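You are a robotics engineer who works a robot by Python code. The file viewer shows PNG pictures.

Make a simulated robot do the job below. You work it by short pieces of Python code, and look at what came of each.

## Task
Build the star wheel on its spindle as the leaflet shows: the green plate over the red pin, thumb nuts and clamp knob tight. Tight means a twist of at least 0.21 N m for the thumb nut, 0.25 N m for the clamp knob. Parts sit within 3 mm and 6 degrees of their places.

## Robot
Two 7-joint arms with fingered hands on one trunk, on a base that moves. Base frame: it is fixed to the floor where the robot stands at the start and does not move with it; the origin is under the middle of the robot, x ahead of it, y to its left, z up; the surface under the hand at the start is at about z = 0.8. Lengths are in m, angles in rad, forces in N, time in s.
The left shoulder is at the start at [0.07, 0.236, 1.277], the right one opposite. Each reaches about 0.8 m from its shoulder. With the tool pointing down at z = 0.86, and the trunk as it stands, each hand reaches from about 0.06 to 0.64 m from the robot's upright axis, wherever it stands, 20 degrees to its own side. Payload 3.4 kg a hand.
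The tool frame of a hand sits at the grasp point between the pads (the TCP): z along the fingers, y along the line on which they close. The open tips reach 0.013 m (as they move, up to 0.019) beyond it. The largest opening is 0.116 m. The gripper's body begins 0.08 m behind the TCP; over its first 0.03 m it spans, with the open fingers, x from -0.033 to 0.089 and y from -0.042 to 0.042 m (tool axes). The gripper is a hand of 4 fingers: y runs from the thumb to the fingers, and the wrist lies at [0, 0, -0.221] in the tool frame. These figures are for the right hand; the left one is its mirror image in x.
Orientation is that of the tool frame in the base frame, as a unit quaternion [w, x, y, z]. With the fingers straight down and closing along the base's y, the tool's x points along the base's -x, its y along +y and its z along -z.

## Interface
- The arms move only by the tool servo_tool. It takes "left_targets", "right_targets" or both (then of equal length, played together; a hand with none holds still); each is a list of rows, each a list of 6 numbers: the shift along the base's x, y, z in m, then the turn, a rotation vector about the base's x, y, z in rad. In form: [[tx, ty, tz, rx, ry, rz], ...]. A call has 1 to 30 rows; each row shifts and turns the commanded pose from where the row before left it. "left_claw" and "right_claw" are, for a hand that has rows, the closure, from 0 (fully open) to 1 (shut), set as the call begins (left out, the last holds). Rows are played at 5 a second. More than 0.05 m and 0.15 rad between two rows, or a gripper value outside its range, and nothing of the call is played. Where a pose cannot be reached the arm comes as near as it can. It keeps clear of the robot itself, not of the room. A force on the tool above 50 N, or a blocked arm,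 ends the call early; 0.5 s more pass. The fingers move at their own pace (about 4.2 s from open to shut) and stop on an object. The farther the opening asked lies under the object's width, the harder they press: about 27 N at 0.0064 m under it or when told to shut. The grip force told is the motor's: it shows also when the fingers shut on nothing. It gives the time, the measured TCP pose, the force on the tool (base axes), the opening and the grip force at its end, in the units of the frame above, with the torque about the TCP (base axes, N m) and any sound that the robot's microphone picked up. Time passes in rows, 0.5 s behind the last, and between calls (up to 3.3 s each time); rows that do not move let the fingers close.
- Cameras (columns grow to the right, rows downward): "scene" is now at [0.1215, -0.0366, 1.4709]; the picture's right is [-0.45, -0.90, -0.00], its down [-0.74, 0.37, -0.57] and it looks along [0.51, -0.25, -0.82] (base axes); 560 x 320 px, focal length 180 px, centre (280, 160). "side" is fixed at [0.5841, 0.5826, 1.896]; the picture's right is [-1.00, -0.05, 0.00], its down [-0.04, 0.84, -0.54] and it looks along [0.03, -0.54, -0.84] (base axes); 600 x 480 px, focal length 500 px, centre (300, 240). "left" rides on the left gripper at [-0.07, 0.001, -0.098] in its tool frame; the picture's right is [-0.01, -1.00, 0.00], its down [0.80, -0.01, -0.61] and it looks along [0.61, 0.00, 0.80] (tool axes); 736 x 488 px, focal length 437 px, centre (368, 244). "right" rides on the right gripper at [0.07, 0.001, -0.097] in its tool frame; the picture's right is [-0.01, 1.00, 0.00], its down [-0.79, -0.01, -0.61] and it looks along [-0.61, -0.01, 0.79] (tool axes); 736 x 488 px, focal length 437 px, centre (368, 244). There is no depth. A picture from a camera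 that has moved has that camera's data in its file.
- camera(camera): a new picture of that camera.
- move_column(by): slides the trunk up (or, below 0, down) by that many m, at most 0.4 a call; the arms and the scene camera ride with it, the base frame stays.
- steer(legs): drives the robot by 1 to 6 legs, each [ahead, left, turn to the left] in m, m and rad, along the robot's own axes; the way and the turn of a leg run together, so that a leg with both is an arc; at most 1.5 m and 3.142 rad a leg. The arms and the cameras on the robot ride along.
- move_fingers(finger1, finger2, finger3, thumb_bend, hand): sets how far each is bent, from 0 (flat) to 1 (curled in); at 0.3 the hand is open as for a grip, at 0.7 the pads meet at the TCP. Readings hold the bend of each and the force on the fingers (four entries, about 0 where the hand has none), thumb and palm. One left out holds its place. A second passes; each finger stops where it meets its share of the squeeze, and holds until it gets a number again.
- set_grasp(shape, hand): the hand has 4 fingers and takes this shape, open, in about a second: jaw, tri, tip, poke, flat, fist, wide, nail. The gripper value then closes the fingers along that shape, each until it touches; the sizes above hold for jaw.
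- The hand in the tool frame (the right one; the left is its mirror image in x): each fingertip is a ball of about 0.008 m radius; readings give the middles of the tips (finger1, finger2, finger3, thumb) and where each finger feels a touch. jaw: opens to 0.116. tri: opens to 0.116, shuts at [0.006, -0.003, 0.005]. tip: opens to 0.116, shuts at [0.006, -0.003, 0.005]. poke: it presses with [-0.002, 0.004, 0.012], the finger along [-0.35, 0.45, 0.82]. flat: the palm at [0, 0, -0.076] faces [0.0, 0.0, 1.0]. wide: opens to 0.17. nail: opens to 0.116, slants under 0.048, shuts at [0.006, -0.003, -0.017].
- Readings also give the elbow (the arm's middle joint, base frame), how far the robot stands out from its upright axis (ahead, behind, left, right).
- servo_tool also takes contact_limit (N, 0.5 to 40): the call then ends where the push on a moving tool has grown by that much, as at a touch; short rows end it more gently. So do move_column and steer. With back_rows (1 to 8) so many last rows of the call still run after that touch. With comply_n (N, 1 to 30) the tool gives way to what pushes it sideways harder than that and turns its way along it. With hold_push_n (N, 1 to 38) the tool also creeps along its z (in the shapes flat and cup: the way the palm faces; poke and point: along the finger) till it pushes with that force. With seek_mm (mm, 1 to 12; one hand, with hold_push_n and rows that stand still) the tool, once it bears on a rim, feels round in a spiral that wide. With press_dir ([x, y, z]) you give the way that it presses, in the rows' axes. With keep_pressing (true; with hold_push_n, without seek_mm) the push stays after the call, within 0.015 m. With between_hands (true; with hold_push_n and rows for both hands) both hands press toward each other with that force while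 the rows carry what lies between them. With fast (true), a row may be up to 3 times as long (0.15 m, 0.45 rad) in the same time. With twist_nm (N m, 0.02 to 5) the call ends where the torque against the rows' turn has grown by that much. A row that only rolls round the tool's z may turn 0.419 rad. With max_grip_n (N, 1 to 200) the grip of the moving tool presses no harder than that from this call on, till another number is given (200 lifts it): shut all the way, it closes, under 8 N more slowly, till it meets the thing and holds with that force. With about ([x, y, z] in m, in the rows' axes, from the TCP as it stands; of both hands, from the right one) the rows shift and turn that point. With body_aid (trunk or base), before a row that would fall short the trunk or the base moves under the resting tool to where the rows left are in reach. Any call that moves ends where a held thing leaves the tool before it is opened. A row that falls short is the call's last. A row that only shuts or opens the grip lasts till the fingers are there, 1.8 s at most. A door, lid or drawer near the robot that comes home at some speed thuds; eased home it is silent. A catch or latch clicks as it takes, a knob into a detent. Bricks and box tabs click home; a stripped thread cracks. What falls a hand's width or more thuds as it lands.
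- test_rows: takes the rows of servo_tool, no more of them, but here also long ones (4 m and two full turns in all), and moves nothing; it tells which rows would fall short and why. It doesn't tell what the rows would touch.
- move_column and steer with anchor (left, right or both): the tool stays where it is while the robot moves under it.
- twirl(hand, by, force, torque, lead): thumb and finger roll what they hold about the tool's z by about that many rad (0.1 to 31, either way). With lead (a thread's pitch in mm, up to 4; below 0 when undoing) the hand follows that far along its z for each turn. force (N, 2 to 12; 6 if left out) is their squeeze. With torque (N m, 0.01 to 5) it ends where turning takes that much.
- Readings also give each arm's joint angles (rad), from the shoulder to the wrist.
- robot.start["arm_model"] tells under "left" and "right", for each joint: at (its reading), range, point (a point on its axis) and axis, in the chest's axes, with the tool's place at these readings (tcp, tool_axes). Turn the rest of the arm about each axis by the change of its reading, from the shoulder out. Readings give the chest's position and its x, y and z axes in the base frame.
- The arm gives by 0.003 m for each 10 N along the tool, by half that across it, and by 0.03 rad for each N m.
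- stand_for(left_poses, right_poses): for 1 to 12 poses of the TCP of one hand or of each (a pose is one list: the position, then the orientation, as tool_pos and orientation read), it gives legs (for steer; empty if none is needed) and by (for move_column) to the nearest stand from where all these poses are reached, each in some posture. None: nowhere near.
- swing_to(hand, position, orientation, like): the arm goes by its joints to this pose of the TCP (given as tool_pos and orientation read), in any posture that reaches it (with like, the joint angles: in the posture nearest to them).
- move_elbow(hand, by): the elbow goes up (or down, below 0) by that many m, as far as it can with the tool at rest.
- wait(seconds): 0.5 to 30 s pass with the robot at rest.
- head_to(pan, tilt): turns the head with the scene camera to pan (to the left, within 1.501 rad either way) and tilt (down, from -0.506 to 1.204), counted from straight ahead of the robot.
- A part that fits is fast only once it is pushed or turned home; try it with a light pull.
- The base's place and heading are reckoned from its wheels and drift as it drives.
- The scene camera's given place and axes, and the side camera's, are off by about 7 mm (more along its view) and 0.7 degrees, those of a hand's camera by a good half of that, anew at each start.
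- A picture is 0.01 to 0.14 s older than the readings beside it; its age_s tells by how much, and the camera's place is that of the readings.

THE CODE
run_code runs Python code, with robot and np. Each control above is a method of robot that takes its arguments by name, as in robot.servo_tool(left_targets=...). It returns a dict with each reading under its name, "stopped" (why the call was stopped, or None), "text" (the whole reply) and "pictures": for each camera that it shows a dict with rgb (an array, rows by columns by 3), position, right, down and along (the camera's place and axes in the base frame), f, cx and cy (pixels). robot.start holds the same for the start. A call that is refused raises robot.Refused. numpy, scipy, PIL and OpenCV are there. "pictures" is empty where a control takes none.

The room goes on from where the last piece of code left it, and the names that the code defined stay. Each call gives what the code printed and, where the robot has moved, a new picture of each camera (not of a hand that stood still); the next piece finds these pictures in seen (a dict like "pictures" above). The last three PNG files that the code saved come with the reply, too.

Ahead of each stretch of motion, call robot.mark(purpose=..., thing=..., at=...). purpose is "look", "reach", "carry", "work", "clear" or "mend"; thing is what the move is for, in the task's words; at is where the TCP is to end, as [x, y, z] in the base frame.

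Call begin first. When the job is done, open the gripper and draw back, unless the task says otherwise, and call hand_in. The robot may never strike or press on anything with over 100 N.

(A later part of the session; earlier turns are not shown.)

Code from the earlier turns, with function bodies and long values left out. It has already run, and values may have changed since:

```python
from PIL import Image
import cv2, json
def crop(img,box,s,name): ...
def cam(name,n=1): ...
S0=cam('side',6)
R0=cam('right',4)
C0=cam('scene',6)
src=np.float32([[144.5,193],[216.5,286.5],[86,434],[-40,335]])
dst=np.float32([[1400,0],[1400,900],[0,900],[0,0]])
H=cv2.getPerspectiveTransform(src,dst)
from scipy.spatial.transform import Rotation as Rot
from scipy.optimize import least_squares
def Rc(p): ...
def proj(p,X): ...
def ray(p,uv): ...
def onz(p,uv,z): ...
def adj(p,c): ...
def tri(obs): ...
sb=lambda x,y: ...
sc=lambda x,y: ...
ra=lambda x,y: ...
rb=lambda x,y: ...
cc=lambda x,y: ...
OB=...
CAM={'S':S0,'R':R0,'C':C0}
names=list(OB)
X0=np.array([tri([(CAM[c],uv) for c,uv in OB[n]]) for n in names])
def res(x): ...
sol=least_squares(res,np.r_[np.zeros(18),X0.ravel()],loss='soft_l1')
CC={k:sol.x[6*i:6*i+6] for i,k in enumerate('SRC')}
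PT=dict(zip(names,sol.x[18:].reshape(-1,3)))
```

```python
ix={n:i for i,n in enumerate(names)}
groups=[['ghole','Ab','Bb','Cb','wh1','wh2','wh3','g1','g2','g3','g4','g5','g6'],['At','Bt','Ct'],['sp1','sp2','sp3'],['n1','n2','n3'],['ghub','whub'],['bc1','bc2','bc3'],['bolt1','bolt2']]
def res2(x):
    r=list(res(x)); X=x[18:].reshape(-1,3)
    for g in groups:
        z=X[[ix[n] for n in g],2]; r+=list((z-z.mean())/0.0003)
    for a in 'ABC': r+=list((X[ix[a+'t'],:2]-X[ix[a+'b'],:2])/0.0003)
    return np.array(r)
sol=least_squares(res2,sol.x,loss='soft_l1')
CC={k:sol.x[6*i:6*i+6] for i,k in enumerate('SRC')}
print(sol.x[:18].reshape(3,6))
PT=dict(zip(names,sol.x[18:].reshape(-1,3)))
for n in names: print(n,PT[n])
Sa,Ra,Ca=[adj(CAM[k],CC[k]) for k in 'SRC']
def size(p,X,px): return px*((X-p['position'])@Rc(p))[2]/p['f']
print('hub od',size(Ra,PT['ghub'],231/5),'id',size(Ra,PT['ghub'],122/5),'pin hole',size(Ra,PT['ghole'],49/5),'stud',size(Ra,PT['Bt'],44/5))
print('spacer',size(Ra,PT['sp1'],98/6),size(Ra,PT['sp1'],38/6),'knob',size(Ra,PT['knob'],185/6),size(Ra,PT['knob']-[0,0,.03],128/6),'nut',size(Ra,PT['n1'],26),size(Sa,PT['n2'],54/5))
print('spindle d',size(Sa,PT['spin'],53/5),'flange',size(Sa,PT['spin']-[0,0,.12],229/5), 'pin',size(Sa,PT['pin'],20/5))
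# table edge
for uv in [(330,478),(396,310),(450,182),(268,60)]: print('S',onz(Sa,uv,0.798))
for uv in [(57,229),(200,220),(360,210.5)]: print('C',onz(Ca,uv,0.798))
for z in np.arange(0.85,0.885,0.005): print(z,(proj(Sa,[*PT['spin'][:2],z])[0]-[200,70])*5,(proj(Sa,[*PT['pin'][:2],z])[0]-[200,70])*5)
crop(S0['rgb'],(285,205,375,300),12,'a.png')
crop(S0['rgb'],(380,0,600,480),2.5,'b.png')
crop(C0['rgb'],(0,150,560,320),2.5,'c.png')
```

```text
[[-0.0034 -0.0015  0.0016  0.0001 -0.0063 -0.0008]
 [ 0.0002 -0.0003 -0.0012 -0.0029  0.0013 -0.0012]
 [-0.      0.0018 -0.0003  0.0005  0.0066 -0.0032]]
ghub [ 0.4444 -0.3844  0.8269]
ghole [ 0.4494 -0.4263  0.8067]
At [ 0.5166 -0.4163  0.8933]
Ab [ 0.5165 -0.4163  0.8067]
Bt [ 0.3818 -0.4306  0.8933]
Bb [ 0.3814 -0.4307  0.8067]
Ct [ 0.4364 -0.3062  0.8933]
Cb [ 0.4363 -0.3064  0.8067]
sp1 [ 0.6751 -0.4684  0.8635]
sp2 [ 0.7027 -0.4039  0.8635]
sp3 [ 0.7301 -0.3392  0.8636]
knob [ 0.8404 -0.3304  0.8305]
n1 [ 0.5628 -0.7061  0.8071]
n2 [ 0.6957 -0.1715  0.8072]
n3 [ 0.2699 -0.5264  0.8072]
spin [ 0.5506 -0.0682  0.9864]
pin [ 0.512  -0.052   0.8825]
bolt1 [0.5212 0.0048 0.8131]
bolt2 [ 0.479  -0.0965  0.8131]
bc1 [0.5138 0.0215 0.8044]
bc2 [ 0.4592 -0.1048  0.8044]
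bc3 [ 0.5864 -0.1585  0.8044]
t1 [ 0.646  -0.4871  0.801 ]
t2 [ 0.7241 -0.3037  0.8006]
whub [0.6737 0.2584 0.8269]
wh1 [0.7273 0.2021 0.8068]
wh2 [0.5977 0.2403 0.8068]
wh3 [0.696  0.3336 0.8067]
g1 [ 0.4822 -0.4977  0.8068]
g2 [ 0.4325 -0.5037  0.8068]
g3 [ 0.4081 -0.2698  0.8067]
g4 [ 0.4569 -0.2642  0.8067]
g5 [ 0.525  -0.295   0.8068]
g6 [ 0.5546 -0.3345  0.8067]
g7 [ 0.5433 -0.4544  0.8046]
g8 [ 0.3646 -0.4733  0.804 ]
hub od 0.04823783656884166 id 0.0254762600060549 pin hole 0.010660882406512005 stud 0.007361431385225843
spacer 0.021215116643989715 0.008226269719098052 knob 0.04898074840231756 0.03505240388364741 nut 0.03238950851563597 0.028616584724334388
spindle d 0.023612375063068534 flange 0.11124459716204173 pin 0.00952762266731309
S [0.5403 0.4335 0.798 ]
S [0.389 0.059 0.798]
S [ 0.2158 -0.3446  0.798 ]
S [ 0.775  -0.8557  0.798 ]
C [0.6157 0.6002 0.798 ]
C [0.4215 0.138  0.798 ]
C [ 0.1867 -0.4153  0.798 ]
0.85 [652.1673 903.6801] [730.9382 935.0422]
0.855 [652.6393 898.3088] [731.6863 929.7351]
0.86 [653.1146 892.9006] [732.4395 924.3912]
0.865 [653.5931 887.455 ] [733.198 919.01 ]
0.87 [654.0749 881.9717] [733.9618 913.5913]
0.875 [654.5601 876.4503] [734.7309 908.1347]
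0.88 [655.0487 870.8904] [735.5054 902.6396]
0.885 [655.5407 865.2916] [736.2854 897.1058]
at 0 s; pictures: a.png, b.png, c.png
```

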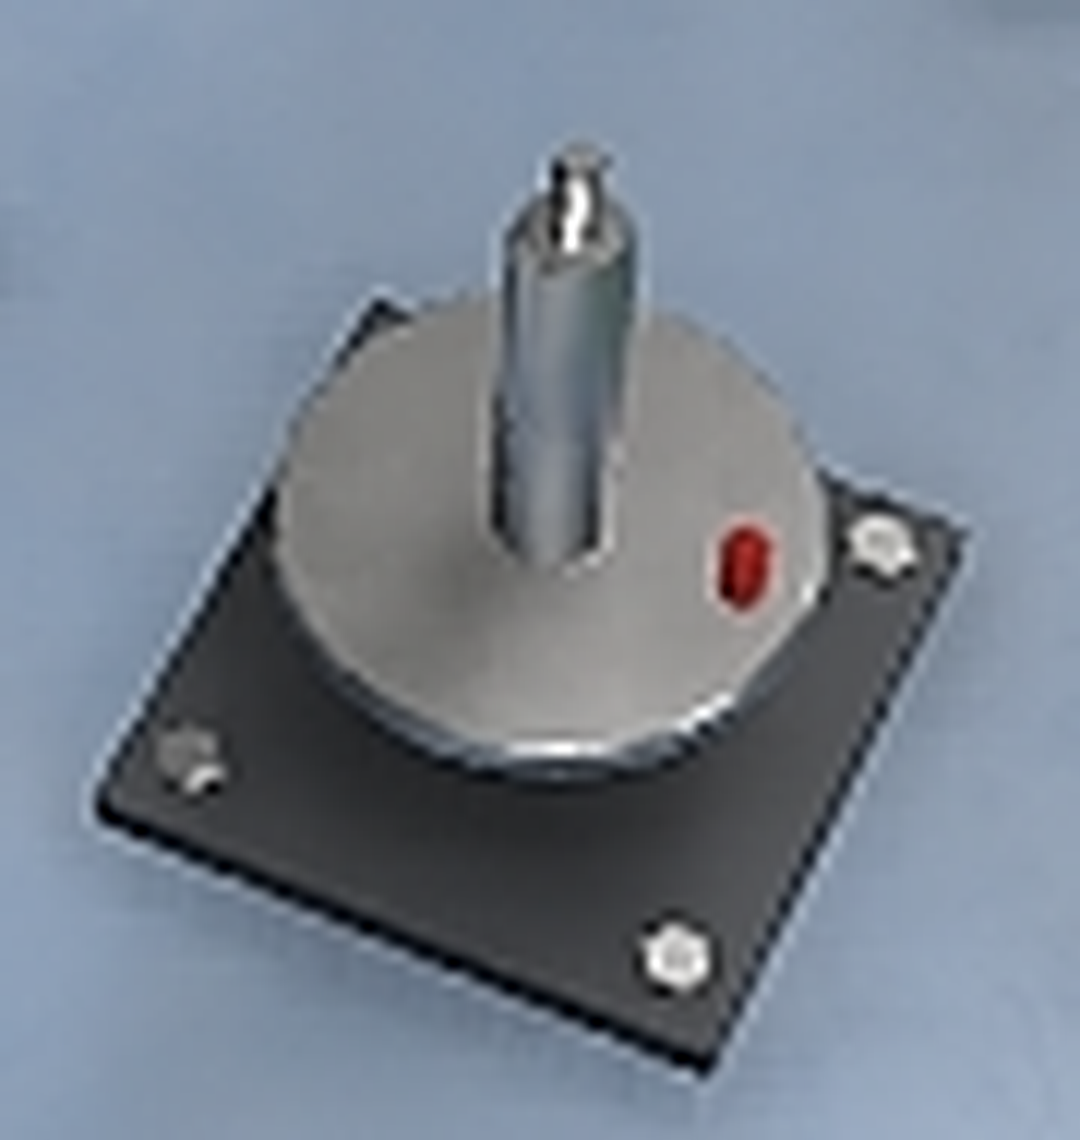

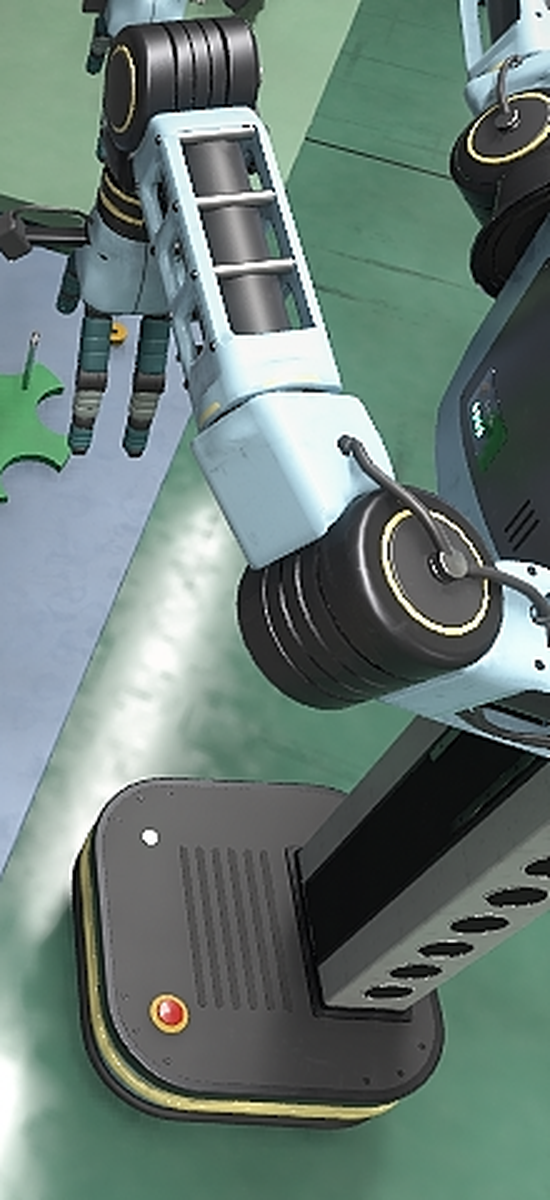

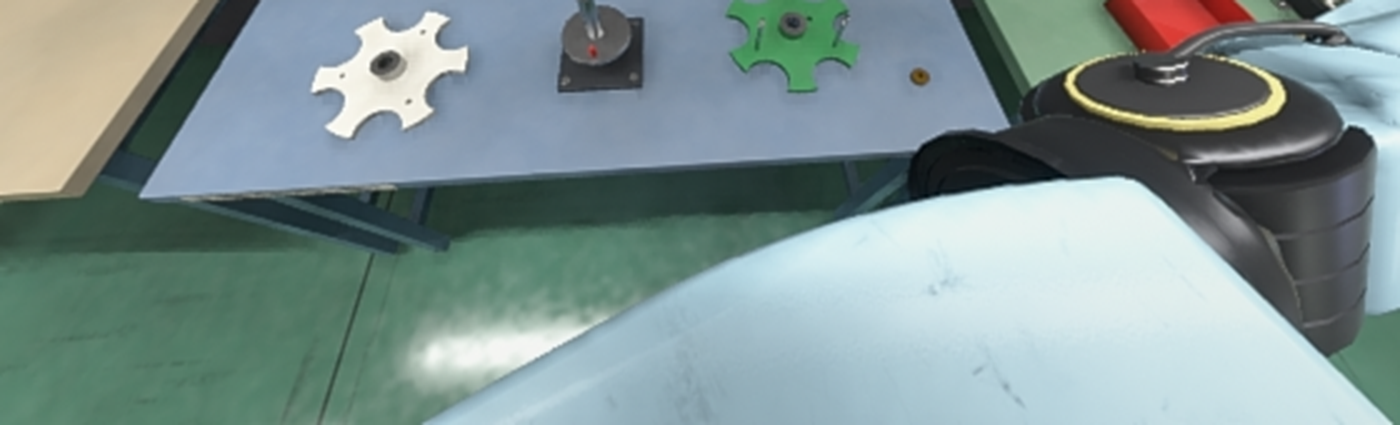

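```python
from scipy.interpolate import CubicSpline, PchipInterpolator
LAST=dict(robot.start)
def upd(r):
    LAST.update({k:v for k,v in r.items()}); return r
def q2R(q): return Rot.from_quat([q[1],q[2],q[3],q[0]])
def R2q(R): x,y,z,w=R.as_quat(); return [w,x,y,z]
def pose(h): return np.array(LAST[h+'_tool_pos'],float),q2R(LAST[h+'_orientation'])
def down(yaw):  # tool x azimuth, deg
    a=np.radians(yaw); x=np.array([np.cos(a),np.sin(a),0]); z=np.array([0,0,-1.]); return Rot.from_matrix(np.c_[x,np.cross(z,x),z])
def yawof(R): m=R.as_matrix(); return np.degrees(np.arctan2(m[1,0],m[0,0]))%360
def longrows(h,seq):
    p,R=pose(h); rows=[]
    for q,yaw in seq:
        Q=down(yaw); rows.append(list(np.array(q)-p)+list((Q*R.inv()).as_rotvec())); p,R=np.array(q),Q
    return [[float(a) for a in r] for r in rows]
def test(h,seq):
    r=robot.test_rows(**{h+'_targets':longrows(h,seq)}); print(h,r['text'][:700]); return r
g=PT['ghub'];s=PT['spin']
for y0 in (277,217):
    test('right',[([g[0],g[1],0.98],y0),([g[0],g[1],0.83],y0),([g[0]+.03,g[1]+.05,1.03],y0-20),([s[0],s[1],1.04],y0-120),([s[0],s[1],0.9],y0-120)])
test('left',[([0.52,0.19,1.12],265)])
for uv in [(216.5,286.5),(86,434)]: print('leaflet foot',onz(Sa,uv,0.798))
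print('leaflet top',tri([(Sa,(144.5,193)),(Ca,(197.5,63))]))
for uv in [(160,250),(178,249),(167,241),(335,237)]: print('leg',onz(Ca,uv,0))
def P7(p,yaw): return [float(a) for a in list(p)+R2q(down(yaw))]
rp=[P7([*PT[n][:2],z],157) for n,z in [('sp1',.855),('sp3',.855),('n1',.8),('n2',.8),('n3',.8),('knob',.83),('spin',1.03)]]
lp=[P7([*PT['whub'][:2],.83],250),P7([*s[:2],1.03],274)]
print(robot.stand_for(left_poses=lp,right_poses=rp)['text'])
print(robot.stand_for(left_poses=lp,right_poses=rp[:5]+rp[6:])['text'])
```

```text
right every row is in reach
right fingertips at the last pose, as now bent (base frame): [[0.557, 0.0, 0.895], [0.592, -0.015, 0.895], [0.54, -0.136, 0.895], [0.505, -0.121, 0.895]]
right every row is in reach
right fingertips at the last pose, as now bent (base frame): [[0.612, -0.041, 0.895], [0.616, -0.079, 0.895], [0.485, -0.095, 0.895], [0.481, -0.057, 0.895]]
left every row is in reach
left fingertips at the last pose, as now bent (base frame): [[0.454, 0.216, 1.115], [0.451, 0.178, 1.115], [0.582, 0.167, 1.115], [0.585, 0.204, 1.115]]
leaflet foot [0.8279 0.0167 0.798 ]
leaflet foot [1.052  0.3751 0.798 ]
leaflet top [ 0.9542 -0.0635  1.0715]
leg [ 0.6907  0.6554 -0.    ]
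leg [0.6388 0.5362 0.    ]
leg [0.7324 0.6016 0.    ]
leg [ 0.1895 -0.5538  0.    ]
legs: [[0.3, -0.075, 0.0]]
by: -0.1
legs: [[0.3, -0.075, 0.0]]
by: -0.1
at 0 s; pictures: scene, side
```

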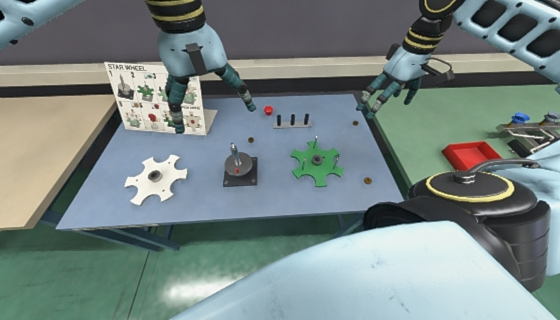

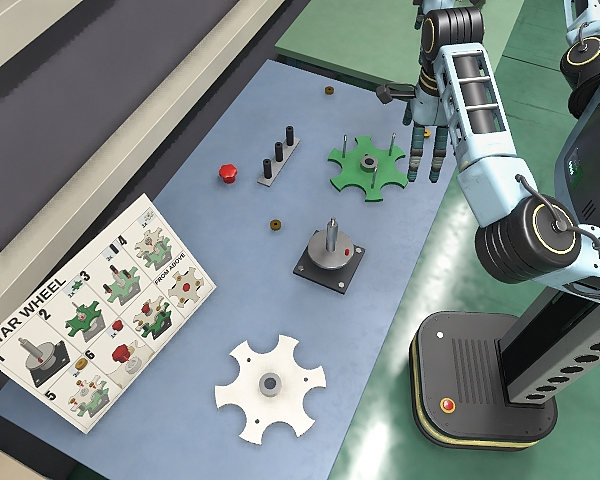

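```python
def plan(h,wps,n=None,v=0.035,w=0.12):
    """wps: [(pos, yaw or Rotation)], smooth path; returns list of poses"""
    p0,R0_=pose(h); Ps=[p0]; Rs=[R0_]
    for q,y in wps: Ps.append(np.array(q,float)); Rs.append(y if isinstance(y,Rot) else down(y))
    seg=[max(np.linalg.norm(Ps[i+1]-Ps[i])/v,(Rs[i+1]*Rs[i].inv()).magnitude()/w,1e-3) for i in range(len(wps))]
    t=np.r_[0,np.cumsum(seg)]
    if n is None: n=int(min(30,max(2,np.ceil(t[-1]*1.25+1))))
    from scipy.spatial.transform import Slerp
    k=np.arange(n)+.5; sp=np.minimum(1,np.minimum(k,n-k)/max(1,min(3,n*.22))); u=np.r_[0,np.cumsum(sp)]; u=np.minimum(u/u[-1]*t[-1],t[-1])
    pp=PchipInterpolator(t,np.array(Ps))(u); RR=Slerp(t,Rot.concatenate(Rs))(u)
    return [[float(a) for a in list(pp[i+1]-pp[i])+list((RR[i+1]*RR[i].inv()).as_rotvec())] for i in range(n)]
def rep(r,hs=('right',)):
    print('t',r.get('clock'),'stopped:',r.get('stopped'))
    for h in hs:
        p,R=pose(h); print(h,p,'yaw %.1f'%yawof(R),'z',R.as_matrix()[:2,2],'F',r.get(h+'_ft_force'),'T',r.get(h+'_ft_torque'),'w',r.get(h+'_gripper_width'),'g',r.get(h+'_grasp_force'),'ff',r.get(h+'_finger forces'))
    known=('left_','right_','clock','trunk travel','robot x','stands out','chest','head pan')
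    ex=[l for l in r['text'].split('\n') if not l.startswith(known) or 'mean' in l or 'touch' in l]
    if ex: print('  ',' | '.join(ex))
def servo(**k):
    r=upd(robot.servo_tool(**k)); rep(r,[h for h in('left','right') if h+'_targets' in k]); return r
def go(h,wps,claw=None,n=None,v=0.035,w=0.12,**k):
    a={h+'_targets':plan(h,wps,n,v,w)}
    if claw is not None: a[h+'_claw']=float(claw)
    return servo(**a,**k)
def mark(purpose,thing,at): robot.mark(purpose=purpose,thing=thing,at=[float(a) for a in at])
cl=lambda width:float(1-width/0.116)
mark('reach','green plate',[g[0],g[1],0.83])
rr=plan('right',[([g[0],g[1],0.99],277)],n=19); ll=plan('left',[([0.60,0.18,1.13],255)],n=19)
print(np.abs(rr).max(0),np.abs(ll).max(0))
r=servo(right_targets=rr,left_targets=ll,right_claw=cl(0.066))
print(r['text'])
```

```text
[0.0063 0.0046 0.0113 0.     0.0002 0.1057] [0.0119 0.0142 0.0074 0.0001 0.0001 0.0818]
t 5.0 stopped: None
left [0.5962 0.1808 1.1301] yaw 255.2 z [-0.0017  0.0088] F [0.3, 0.1, 0.2] T [0.0, 0.03, -0.02] w 0.1159 g 0.0 ff [0.1, 0.0, 0.0, 0.0, 0.0, 0.0]
right [ 0.4428 -0.3849  0.9913] yaw 276.8 z [-0.0028 -0.0002] F [0.1, -1.0, 0.4] T [-0.02, 0.01, 0.03] w 0.0648 g 0.0 ff [0.0, 0.0, 0.0, 0.0, 0.0, 0.1]
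   left joints allow a turn about the tool's z of: [3.316, -2.618] | right joints allow a turn about the tool's z of: [5.934, -0.175]
clock: 5.0
left_tool_pos: [0.5962, 0.1808, 1.1301]
left_orientation: [0.002, -0.61, 0.792, 0.004]
left_ft_force: [0.3, 0.1, 0.2]
left_ft_torque: [0.0, 0.03, -0.02]
left_gripper_width: 0.1159
left_grasp_force: 0.0
left_shape: jaw
left_bend: [0.3, 0.3, 0.3, 0.3]
left_finger forces: [0.1, 0.0, 0.0, 0.0, 0.0, 0.0]
left_fingertips: [[-0.0191, 0.066, 0.0049], [0.0194, 0.0667, 0.0053], [0.0183, -0.0657, 0.0054], [-0.0195, -0.0662, 0.0052]]
left_joint angles: [1.773, 0.433, -1.691, 1.025, -1.403, 1.637, 0.328]
left_elbow: [0.3257, 0.3243, 1.3275]
right_tool_pos: [0.4428, -0.3849, 0.9913]
right_orientation: [0.001, 0.748, -0.664, -0.001]
right_ft_force: [0.1, -1.0, 0.4]
right_ft_torque: [-0.02, 0.01, 0.03]
right_gripper_width: 0.0648
right_grasp_force: 0.0
right_shape: jaw
right_bend: [0.48, 0.48, 0.48, 0.48]
right_finger forces: [0.0, 0.0, 0.0, 0.0, 0.0, 0.1]
right_fingertips: [[0.0188, 0.0399, 0.0052], [-0.019, 0.0409, 0.0049], [-0.019, -0.0396, 0.0055], [0.0193, -0.0413, 0.0039]]
right_joint angles: [0.688, 1.244, -0.737, 1.805, 1.321, -1.607, -2.817]
right_elbow: [0.1523, -0.4898, 1.209]
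left joints allow a turn about the tool's z of: [3.316, -2.618]
right joints allow a turn about the tool's z of: [5.934, -0.175]
trunk travel left (down, up): [-0.784, 0.156]
robot x, y, heading: [-0.0016, 0.0001, 0.001]
stands out: [0.677, 0.263, 0.392, 0.56]
chest position: [0.0046, -0.0012, 1.2777]
chest axes: [[1.0, 0.0, -0.0028], [0.0, 1.0, 0.0008], [0.0028, -0.0008, 1.0]]
head pan, tilt: [-0.463, 0.967]
at 5 s; pictures: scene, right, left, side
```

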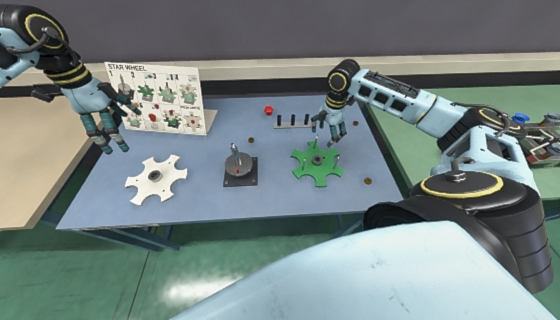

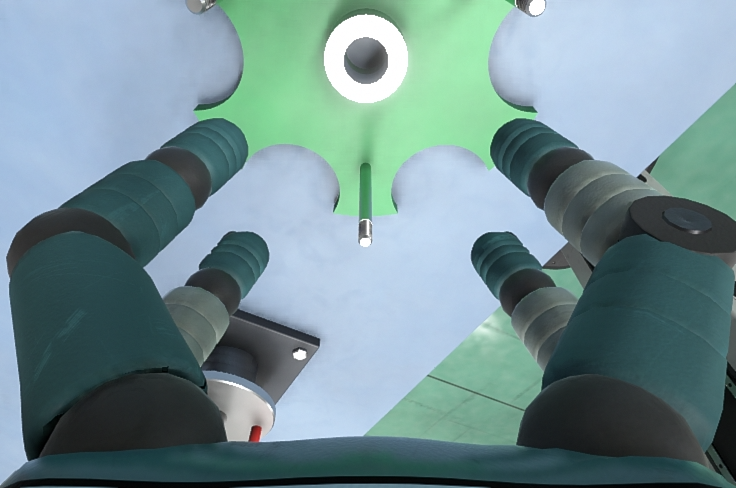

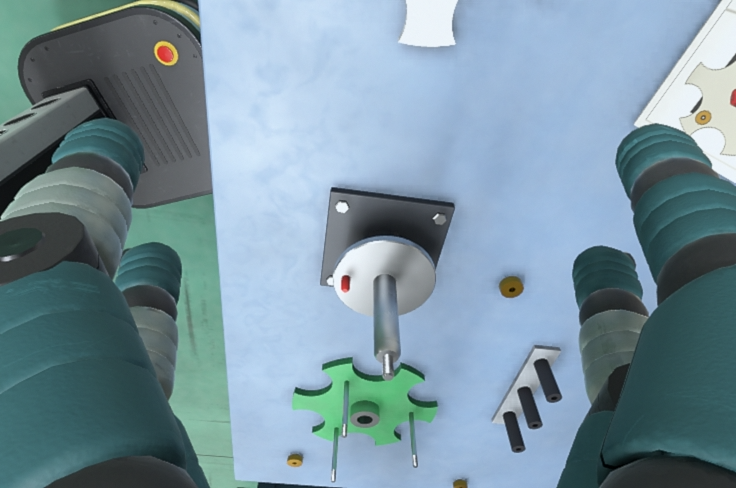

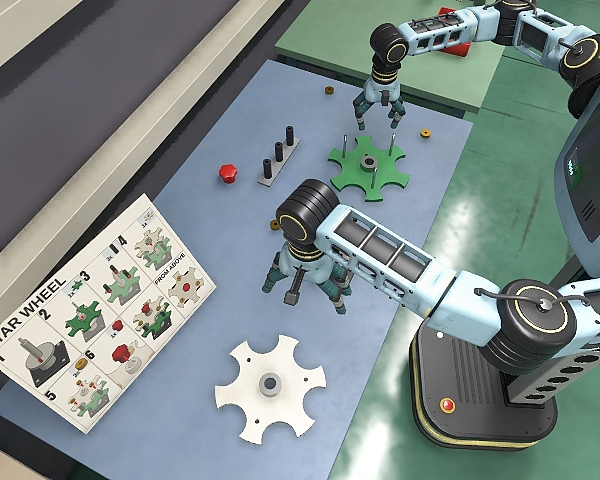

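```python
R1=cam('right',3); L1=cam('left',3)
crop(L1['rgb'],(305,175,535,395),5,'a.png')
crop(L1['rgb'],(280,335,580,488),5,'b.png')
crop(R1['rgb'],(170,0,570,450),3,'c.png')
```

```text
at 5 s; pictures: a.png, b.png, c.png
```

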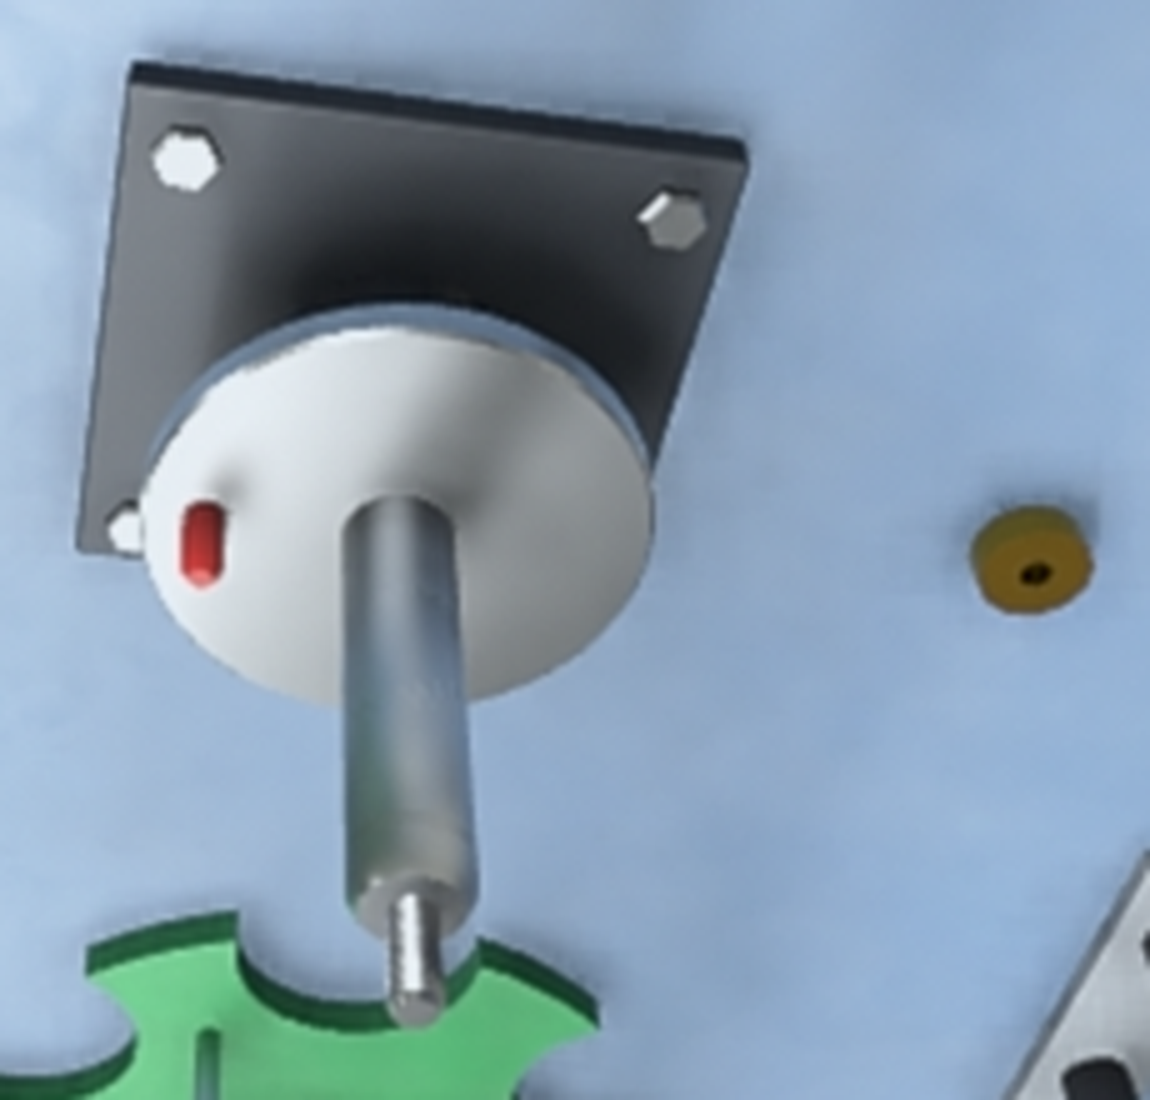

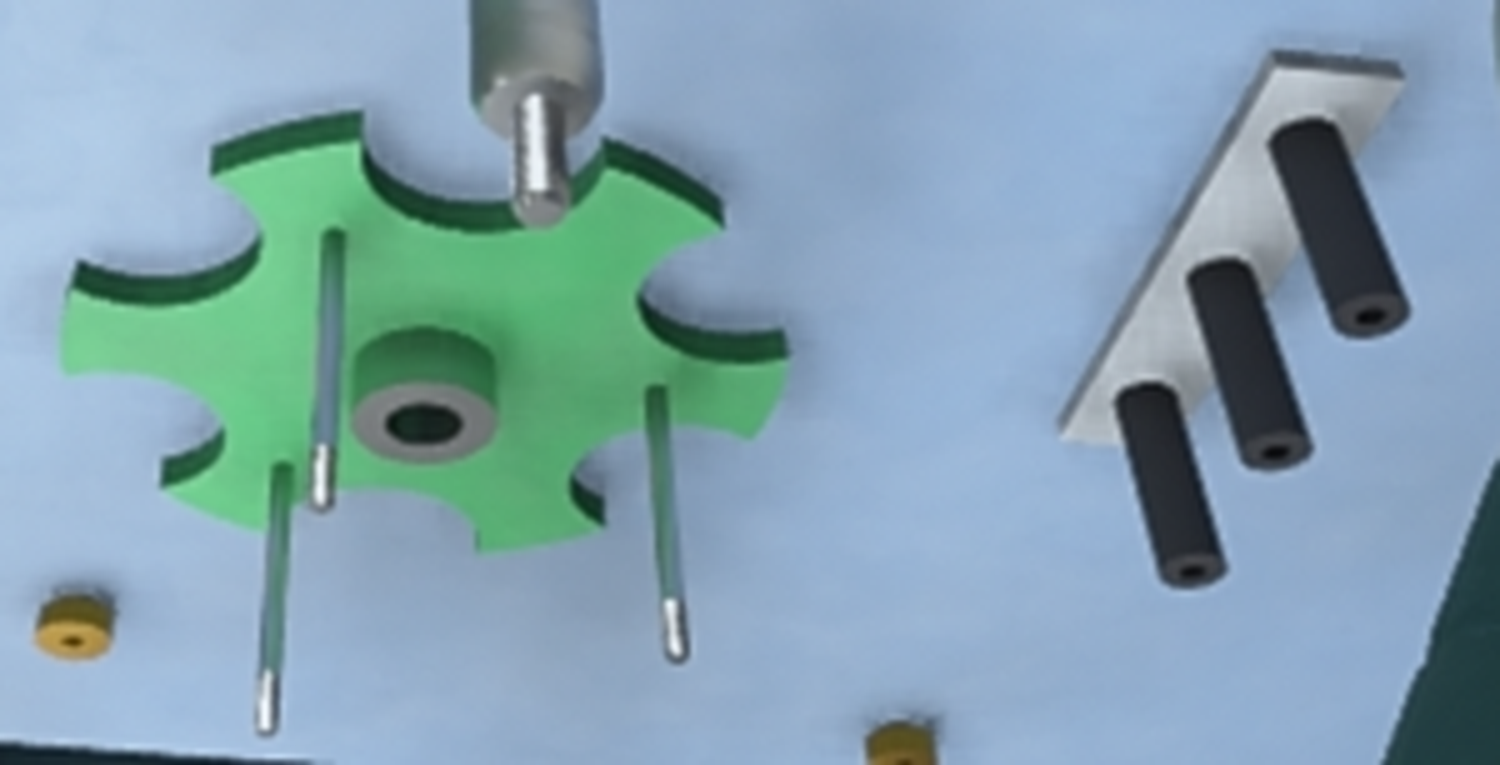

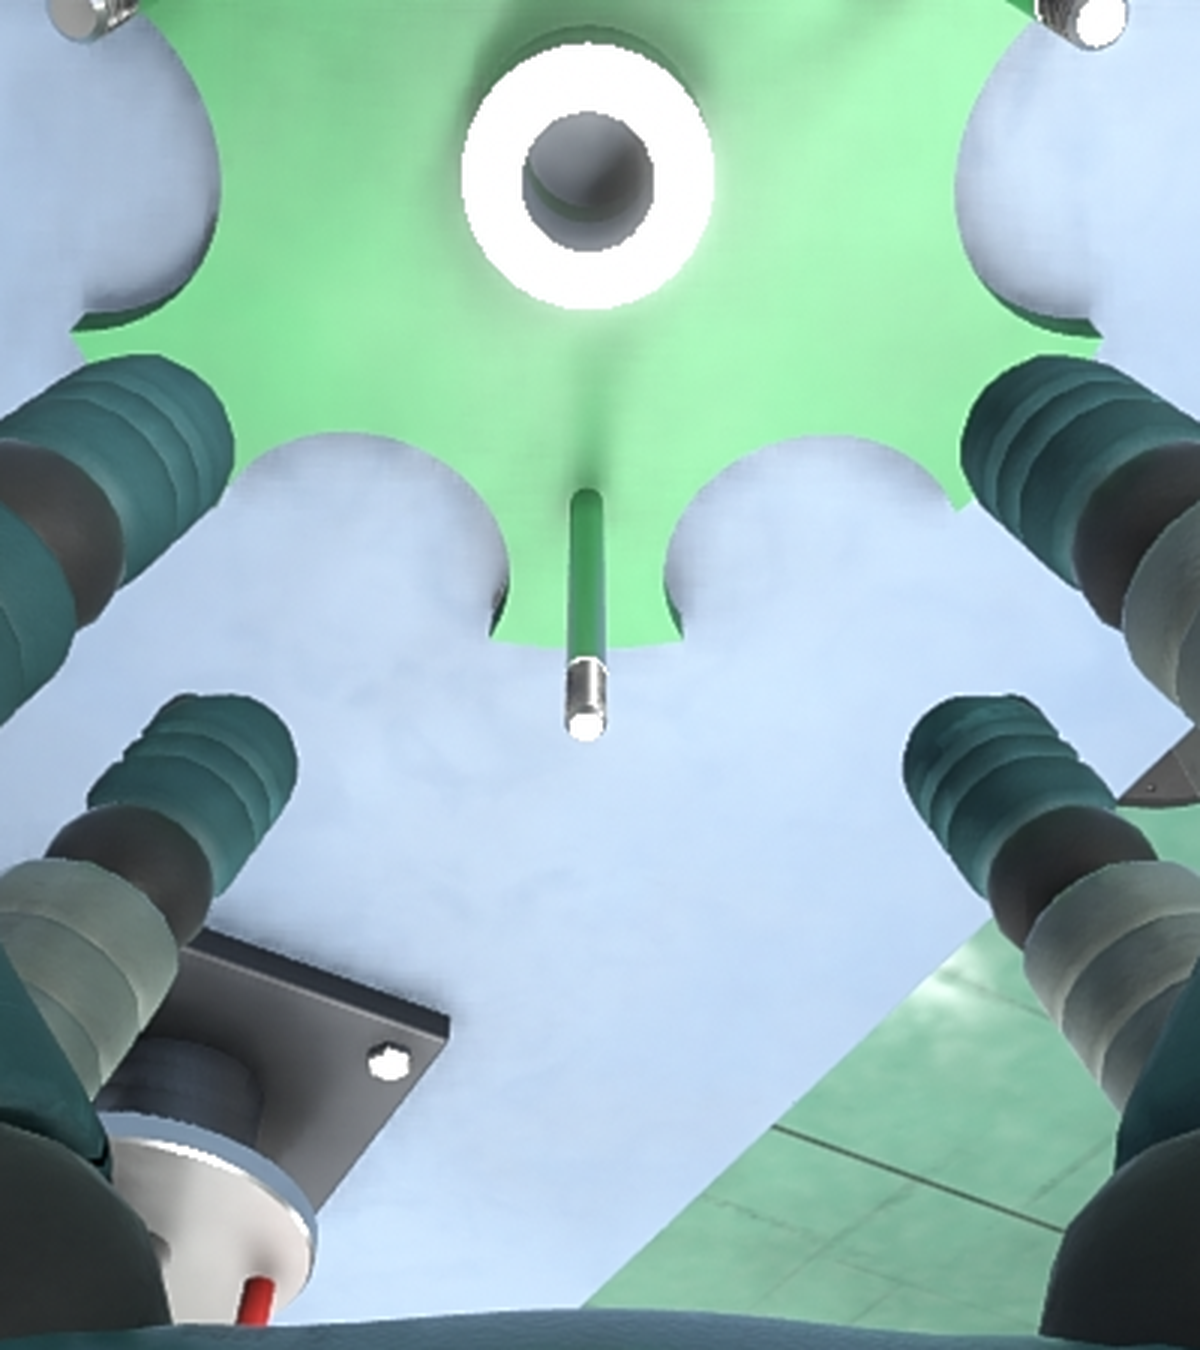

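```python
la=lambda x,y:('L1',(305+x/5,175+y/5)); lb=lambda x,y:('L1',(280+x/5,335+y/5)); r1=lambda x,y:('R1',(170+x/3,y/3))
CAM.update({'L1':L1,'R1':R1})
def add(n,*o): OB.setdefault(n,[]).extend(o)
add('bc1',la(130,84)); add('bc2',la(78,551),r1(449,1039)); add('bc4',la(748,161),sb(467,1007))
add('bolt1',la(186,164)); add('bolt2',r1(389,1066)); add('bolt4',la(675,225),sb(503,989))
add('spin',la(416,1008)); add('shoulder',la(412,908)); add('flange',la(398,533),('S',(330.9,248.3)))
add('pin',la(202,573)); add('pinb',la(204,517),r1(260,1284),sb(733,922))
add('n2',la(1035,573)); add('n3',lb(73,641)); add('ghub',lb(424,424),r1(588,183))
add('Ct',lb(321,504),r1(586,727)); add('Cb',lb(333,236),r1(587,501)); add('At',lb(677,656),r1(76,13)); add('Ab',lb(657,391)); add('Bt',lb(265,730),r1(1101,20)); add('Bb',lb(282,468))
add('sp1',lb(1192,571)); add('sp2',lb(1275,451)); add('sp3',lb(1371,315))
add('g3',lb(211,176),r1(683,640)); add('g4',lb(362,141),r1(491,638)); add('g5',lb(606,167)); add('g6',lb(724,228),r1(71,333)); add('g7',lb(753,439)); add('t1',lb(1061,435)); add('t2',lb(1277,66))
groups=[['ghole','Ab','Bb','Cb','wh1','wh2','wh3','g1','g2','g3','g4','g5','g6'],['At','Bt','Ct'],['sp1','sp2','sp3'],['n1','n2','n3'],['ghub','whub'],['bc1','bc2','bc3','bc4'],['bolt1','bolt2','bolt4'],['flange','pinb']]
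verts=[('At','Ab'),('Bt','Bb'),('Ct','Cb'),('spin','shoulder'),('spin','flange'),('pin','pinb')]
PT['shoulder']=PT['spin']-[0,0,.024];PT['flange']=PT['spin']-[0,0,.125]
def bundle(OB,groups,verts,PT,show=True):
    names=list(OB); ix={n:i for i,n in enumerate(names)}
    pics=sorted({c for n in names for c,_ in OB[n]}); cams='SRCL'
    X0=np.array([PT[n] if n in PT else tri([(CAM[c],uv) for c,uv in OB[n]]) for n in names])
    by={c:([ix[n] for n in names for cc_,_ in OB[n] if cc_==c],np.array([uv for n in names for cc_,uv in OB[n] if cc_==c])) for c in pics}
    o=24+6*len(pics)
    def camof(x,c): return adj(CAM[c],x[6*cams.index(c[0]):][:6]+x[24+6*pics.index(c):][:6])
    def f(x):
        X=x[o:].reshape(-1,3); r=[]
        for c in pics: r+=list(((proj(camof(x,c),X[by[c][0]])-by[c][1])/0.35).ravel())
        for i,s_ in enumerate([1,.55,1,.55]): r+=list(x[6*i:6*i+3]/(np.array([.004,.004,.007])*s_))+list(x[6*i+3:6*i+6]/(0.007*s_))
        r+=list((x[24:o].reshape(-1,6)/np.array([.0005]*3+[.0015]*3)).ravel())
        for g_ in groups:
            z=X[[ix[n] for n in g_],2]; r+=list((z-z.mean())/0.0003)
        for a,b in verts: r+=list((X[ix[a],:2]-X[ix[b],:2])/0.0002)
        return np.array(r)
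    sol=least_squares(f,np.r_[np.zeros(o),X0.ravel()],loss='soft_l1',f_scale=2,x_scale=0.001)
    x=sol.x; P_=dict(zip(names,x[o:].reshape(-1,3)))
    cov=np.linalg.inv(sol.jac.T@sol.jac); sd=np.sqrt(np.diag(cov))
    if show:
        print(x[:24].reshape(4,6)); print(sd[:24].reshape(4,6)); print(pics); print(x[24:o].reshape(-1,6))
        for n in names: print(n,P_[n],sd[o+3*ix[n]:][:3],'max res %.1f'%max(np.abs(proj(camof(x,c),P_[n])[0]-uv).max() for c,uv in OB[n]))
    return P_,{k:x[6*i:6*i+6] for i,k in enumerate(cams)},{c:camof(x,c) for c in pics}
PT,CC,CA=bundle(OB,groups,verts,PT)
az=lambda v:np.degrees(np.arctan2(v[1],v[0]))%360
print('pin',az(PT['pin']-PT['spin']),np.linalg.norm((PT['pin']-PT['spin'])[:2]),'hole',az(PT['ghole']-PT['ghub']),[az(PT[k]-PT['ghub']) for k in('At','Bt','Ct')], az(PT['bc1']-PT['bc4']), az(PT['bc1']-PT['bc2']))
```

```text
[[-0.0038 -0.0032 -0.0001  0.0002 -0.0042 -0.0016]
 [-0.0012 -0.0005 -0.0032 -0.0021  0.0007 -0.0042]
 [ 0.0004  0.0007 -0.0034 -0.0008  0.0084 -0.0034]
 [-0.0008  0.0003  0.0065 -0.0008 -0.002   0.0011]]
[[0.0028 0.0027 0.0043 0.0025 0.0024 0.0027]
 [0.0008 0.0014 0.0018 0.0017 0.0019 0.0021]
 [0.0022 0.0024 0.0026 0.0031 0.0029 0.0025]
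 [0.0014 0.0017 0.0025 0.0021 0.002  0.0023]]
['C', 'L1', 'R', 'R1', 'S']
[[ 0.      0.     -0.     -0.      0.0003 -0.0002]
 [-0.      0.      0.0001 -0.0001 -0.0003  0.0002]
 [ 0.      0.0001 -0.0002  0.0002 -0.0002  0.0011]
 [-0.0001 -0.0001  0.0002 -0.0005  0.0003 -0.0019]
 [-0.0001 -0.     -0.      0.     -0.0002 -0.0001]]
ghub [ 0.4428 -0.3865  0.8278] [0.0007 0.0007 0.0023] max res 0.3
ghole [ 0.4475 -0.4283  0.808 ] [0.0008 0.0008 0.0023] max res 0.3
At [ 0.5142 -0.418   0.8959] [0.0008 0.0008 0.0022] max res 0.7
Ab [ 0.5143 -0.4181  0.8081] [0.0008 0.0008 0.0023] max res 0.4
Bt [ 0.3795 -0.4326  0.8961] [0.0007 0.0007 0.0022] max res 0.6
Bb [ 0.3793 -0.4327  0.8079] [0.0007 0.0007 0.0023] max res 0.8
Ct [ 0.4342 -0.3084  0.8962] [0.0007 0.0007 0.0022] max res 0.9
Cb [ 0.4342 -0.3086  0.8079] [0.0007 0.0007 0.0023] max res 0.4
sp1 [ 0.6733 -0.4701  0.8643] [0.0013 0.0011 0.0023] max res 0.3
sp2 [ 0.7008 -0.4055  0.8643] [0.0013 0.0011 0.0023] max res 0.2
sp3 [ 0.7283 -0.3408  0.8643] [0.0014 0.0011 0.0023] max res 0.2
knob [ 0.8386 -0.332   0.8312] [0.0019 0.0014 0.0026] max res 0.8
n1 [ 0.561  -0.708   0.8089] [0.0014 0.0016 0.0026] max res 0.1
n2 [ 0.6941 -0.1729  0.8089] [0.0014 0.0015 0.0026] max res 0.1
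n3 [ 0.2673 -0.5282  0.8089] [0.0011 0.0017 0.0026] max res 0.4
spin [ 0.5488 -0.068   0.9892] [0.001  0.0013 0.0022] max res 0.4
pin [ 0.5101 -0.0526  0.885 ] [0.001  0.0012 0.0023] max res 0.2
bolt1 [0.5195 0.0032 0.8142] [0.0011 0.0014 0.0024] max res 0.1
bolt2 [ 0.4768 -0.0985  0.8142] [0.0009 0.0012 0.0023] max res 0.2
bc1 [0.5119 0.0215 0.8071] [0.0011 0.0014 0.0023] max res 0.5
bc2 [ 0.4578 -0.1058  0.8073] [0.0009 0.0011 0.0023] max res 0.3
bc3 [ 0.5843 -0.1593  0.8072] [0.0013 0.0014 0.0023] max res 0.3
t1 [ 0.6442 -0.489   0.8023] [0.0013 0.0011 0.0025] max res 0.2
t2 [ 0.7217 -0.3058  0.8027] [0.0014 0.0012 0.0024] max res 0.5
whub [0.6721 0.2572 0.8279] [0.0018 0.0021 0.0024] max res 0.2
wh1 [0.7256 0.2009 0.808 ] [0.0019 0.0021 0.0023] max res 0.2
wh2 [0.596  0.2391 0.808 ] [0.0017 0.0021 0.0023] max res 0.4
wh3 [0.6944 0.3325 0.808 ] [0.002  0.0024 0.0023] max res 0.2
g1 [ 0.4803 -0.4998  0.8081] [0.0009 0.001  0.0023] max res 0.9
g2 [ 0.4307 -0.5058  0.8081] [0.0009 0.0009 0.0023] max res 0.4
g3 [ 0.4057 -0.272   0.8079] [0.0007 0.0008 0.0023] max res 0.5
g4 [ 0.4547 -0.2667  0.8078] [0.0008 0.0008 0.0023] max res 0.6
g5 [ 0.523 -0.297  0.808] [0.0009 0.0009 0.0023] max res 0.4
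g6 [ 0.5523 -0.3367  0.8078] [0.0009 0.0008 0.0023] max res 0.6
g7 [ 0.541  -0.4564  0.807 ] [0.001  0.001  0.0025] max res 0.3
g8 [ 0.3626 -0.4754  0.806 ] [0.0009 0.0008 0.0029] max res 1.3
bc4 [ 0.6396 -0.0316  0.8072] [0.0013 0.0014 0.0023] max res 0.4
bolt4 [ 0.6211 -0.0395  0.8142] [0.0012 0.0014 0.0024] max res 0.1
shoulder [ 0.5488 -0.068   0.9677] [0.001  0.0013 0.0022] max res 0.0
flange [ 0.5489 -0.068   0.8668] [0.001  0.0013 0.0023] max res 0.3
pinb [ 0.5101 -0.0526  0.867 ] [0.001  0.0012 0.0023] max res 0.4
pin 158.3133273594221 0.04172318585101562 hole 276.4855447935256 [np.float64(336.16981195782097), np.float64(216.1199985767178), np.float64(96.26712712460537)] 157.42684749562707 67.01699833872938
at 5 s; pictures: none, as the robot has not moved
```

```python
def overlay(p,box,s,name,pts=(),curves=()):
    x0,y0,x1,y1=box
    im=np.array(Image.fromarray(p['rgb']).crop(box).resize((int((x1-x0)*s),int((y1-y0)*s)),Image.LANCZOS))
    for X in pts:
        u=(proj(p,X)[0]-[x0,y0])*s; cv2.drawMarker(im,(int(u[0]),int(u[1])),(255,0,255),cv2.MARKER_CROSS,14,1)
    for C in curves:
        u=((proj(p,C)-[x0,y0])*s-.5)*16; cv2.polylines(im,[u.round().astype(np.int32)],True,(255,255,0),1,cv2.LINE_AA,4)
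    Image.fromarray(im).save(name); return im
th=np.linspace(0,2*np.pi,48,endpoint=False)
def circ(c,r_): return np.array(c)+r_*np.c_[np.cos(th),np.sin(th),0*th]
def ball(p,c,r_):
    d=c-p['position']; d/=np.linalg.norm(d); a=np.cross(d,[.3,.5,.1]); a/=np.linalg.norm(a); b=np.cross(d,a)
    return c+r_*(np.outer(np.cos(th),a)+np.outer(np.sin(th),b))
def tips(h): p,R=pose(h); return p+R.apply(np.array(LAST[h+'_fingertips']))
p,R=pose('right'); T=p+R.apply([[sx*.019,sy*.0404,.005] for sx in(1,-1) for sy in (1,-1)])
overlay(CA['R1'],(150,90,590,320),3,'a.png',T,[ball(CA['R1'],t,.008) for t in T])
overlay(R1,(150,90,590,320),3,'b.png',T,[ball(R1,t,.008) for t in T])
T=tips('left');overlay(CA['L1'],(30,90,720,320),2,'c.png',T,[ball(CA['L1'],t,.008) for t in T]);
```

```text
at 5 s; pictures: a.png, b.png, c.png
```

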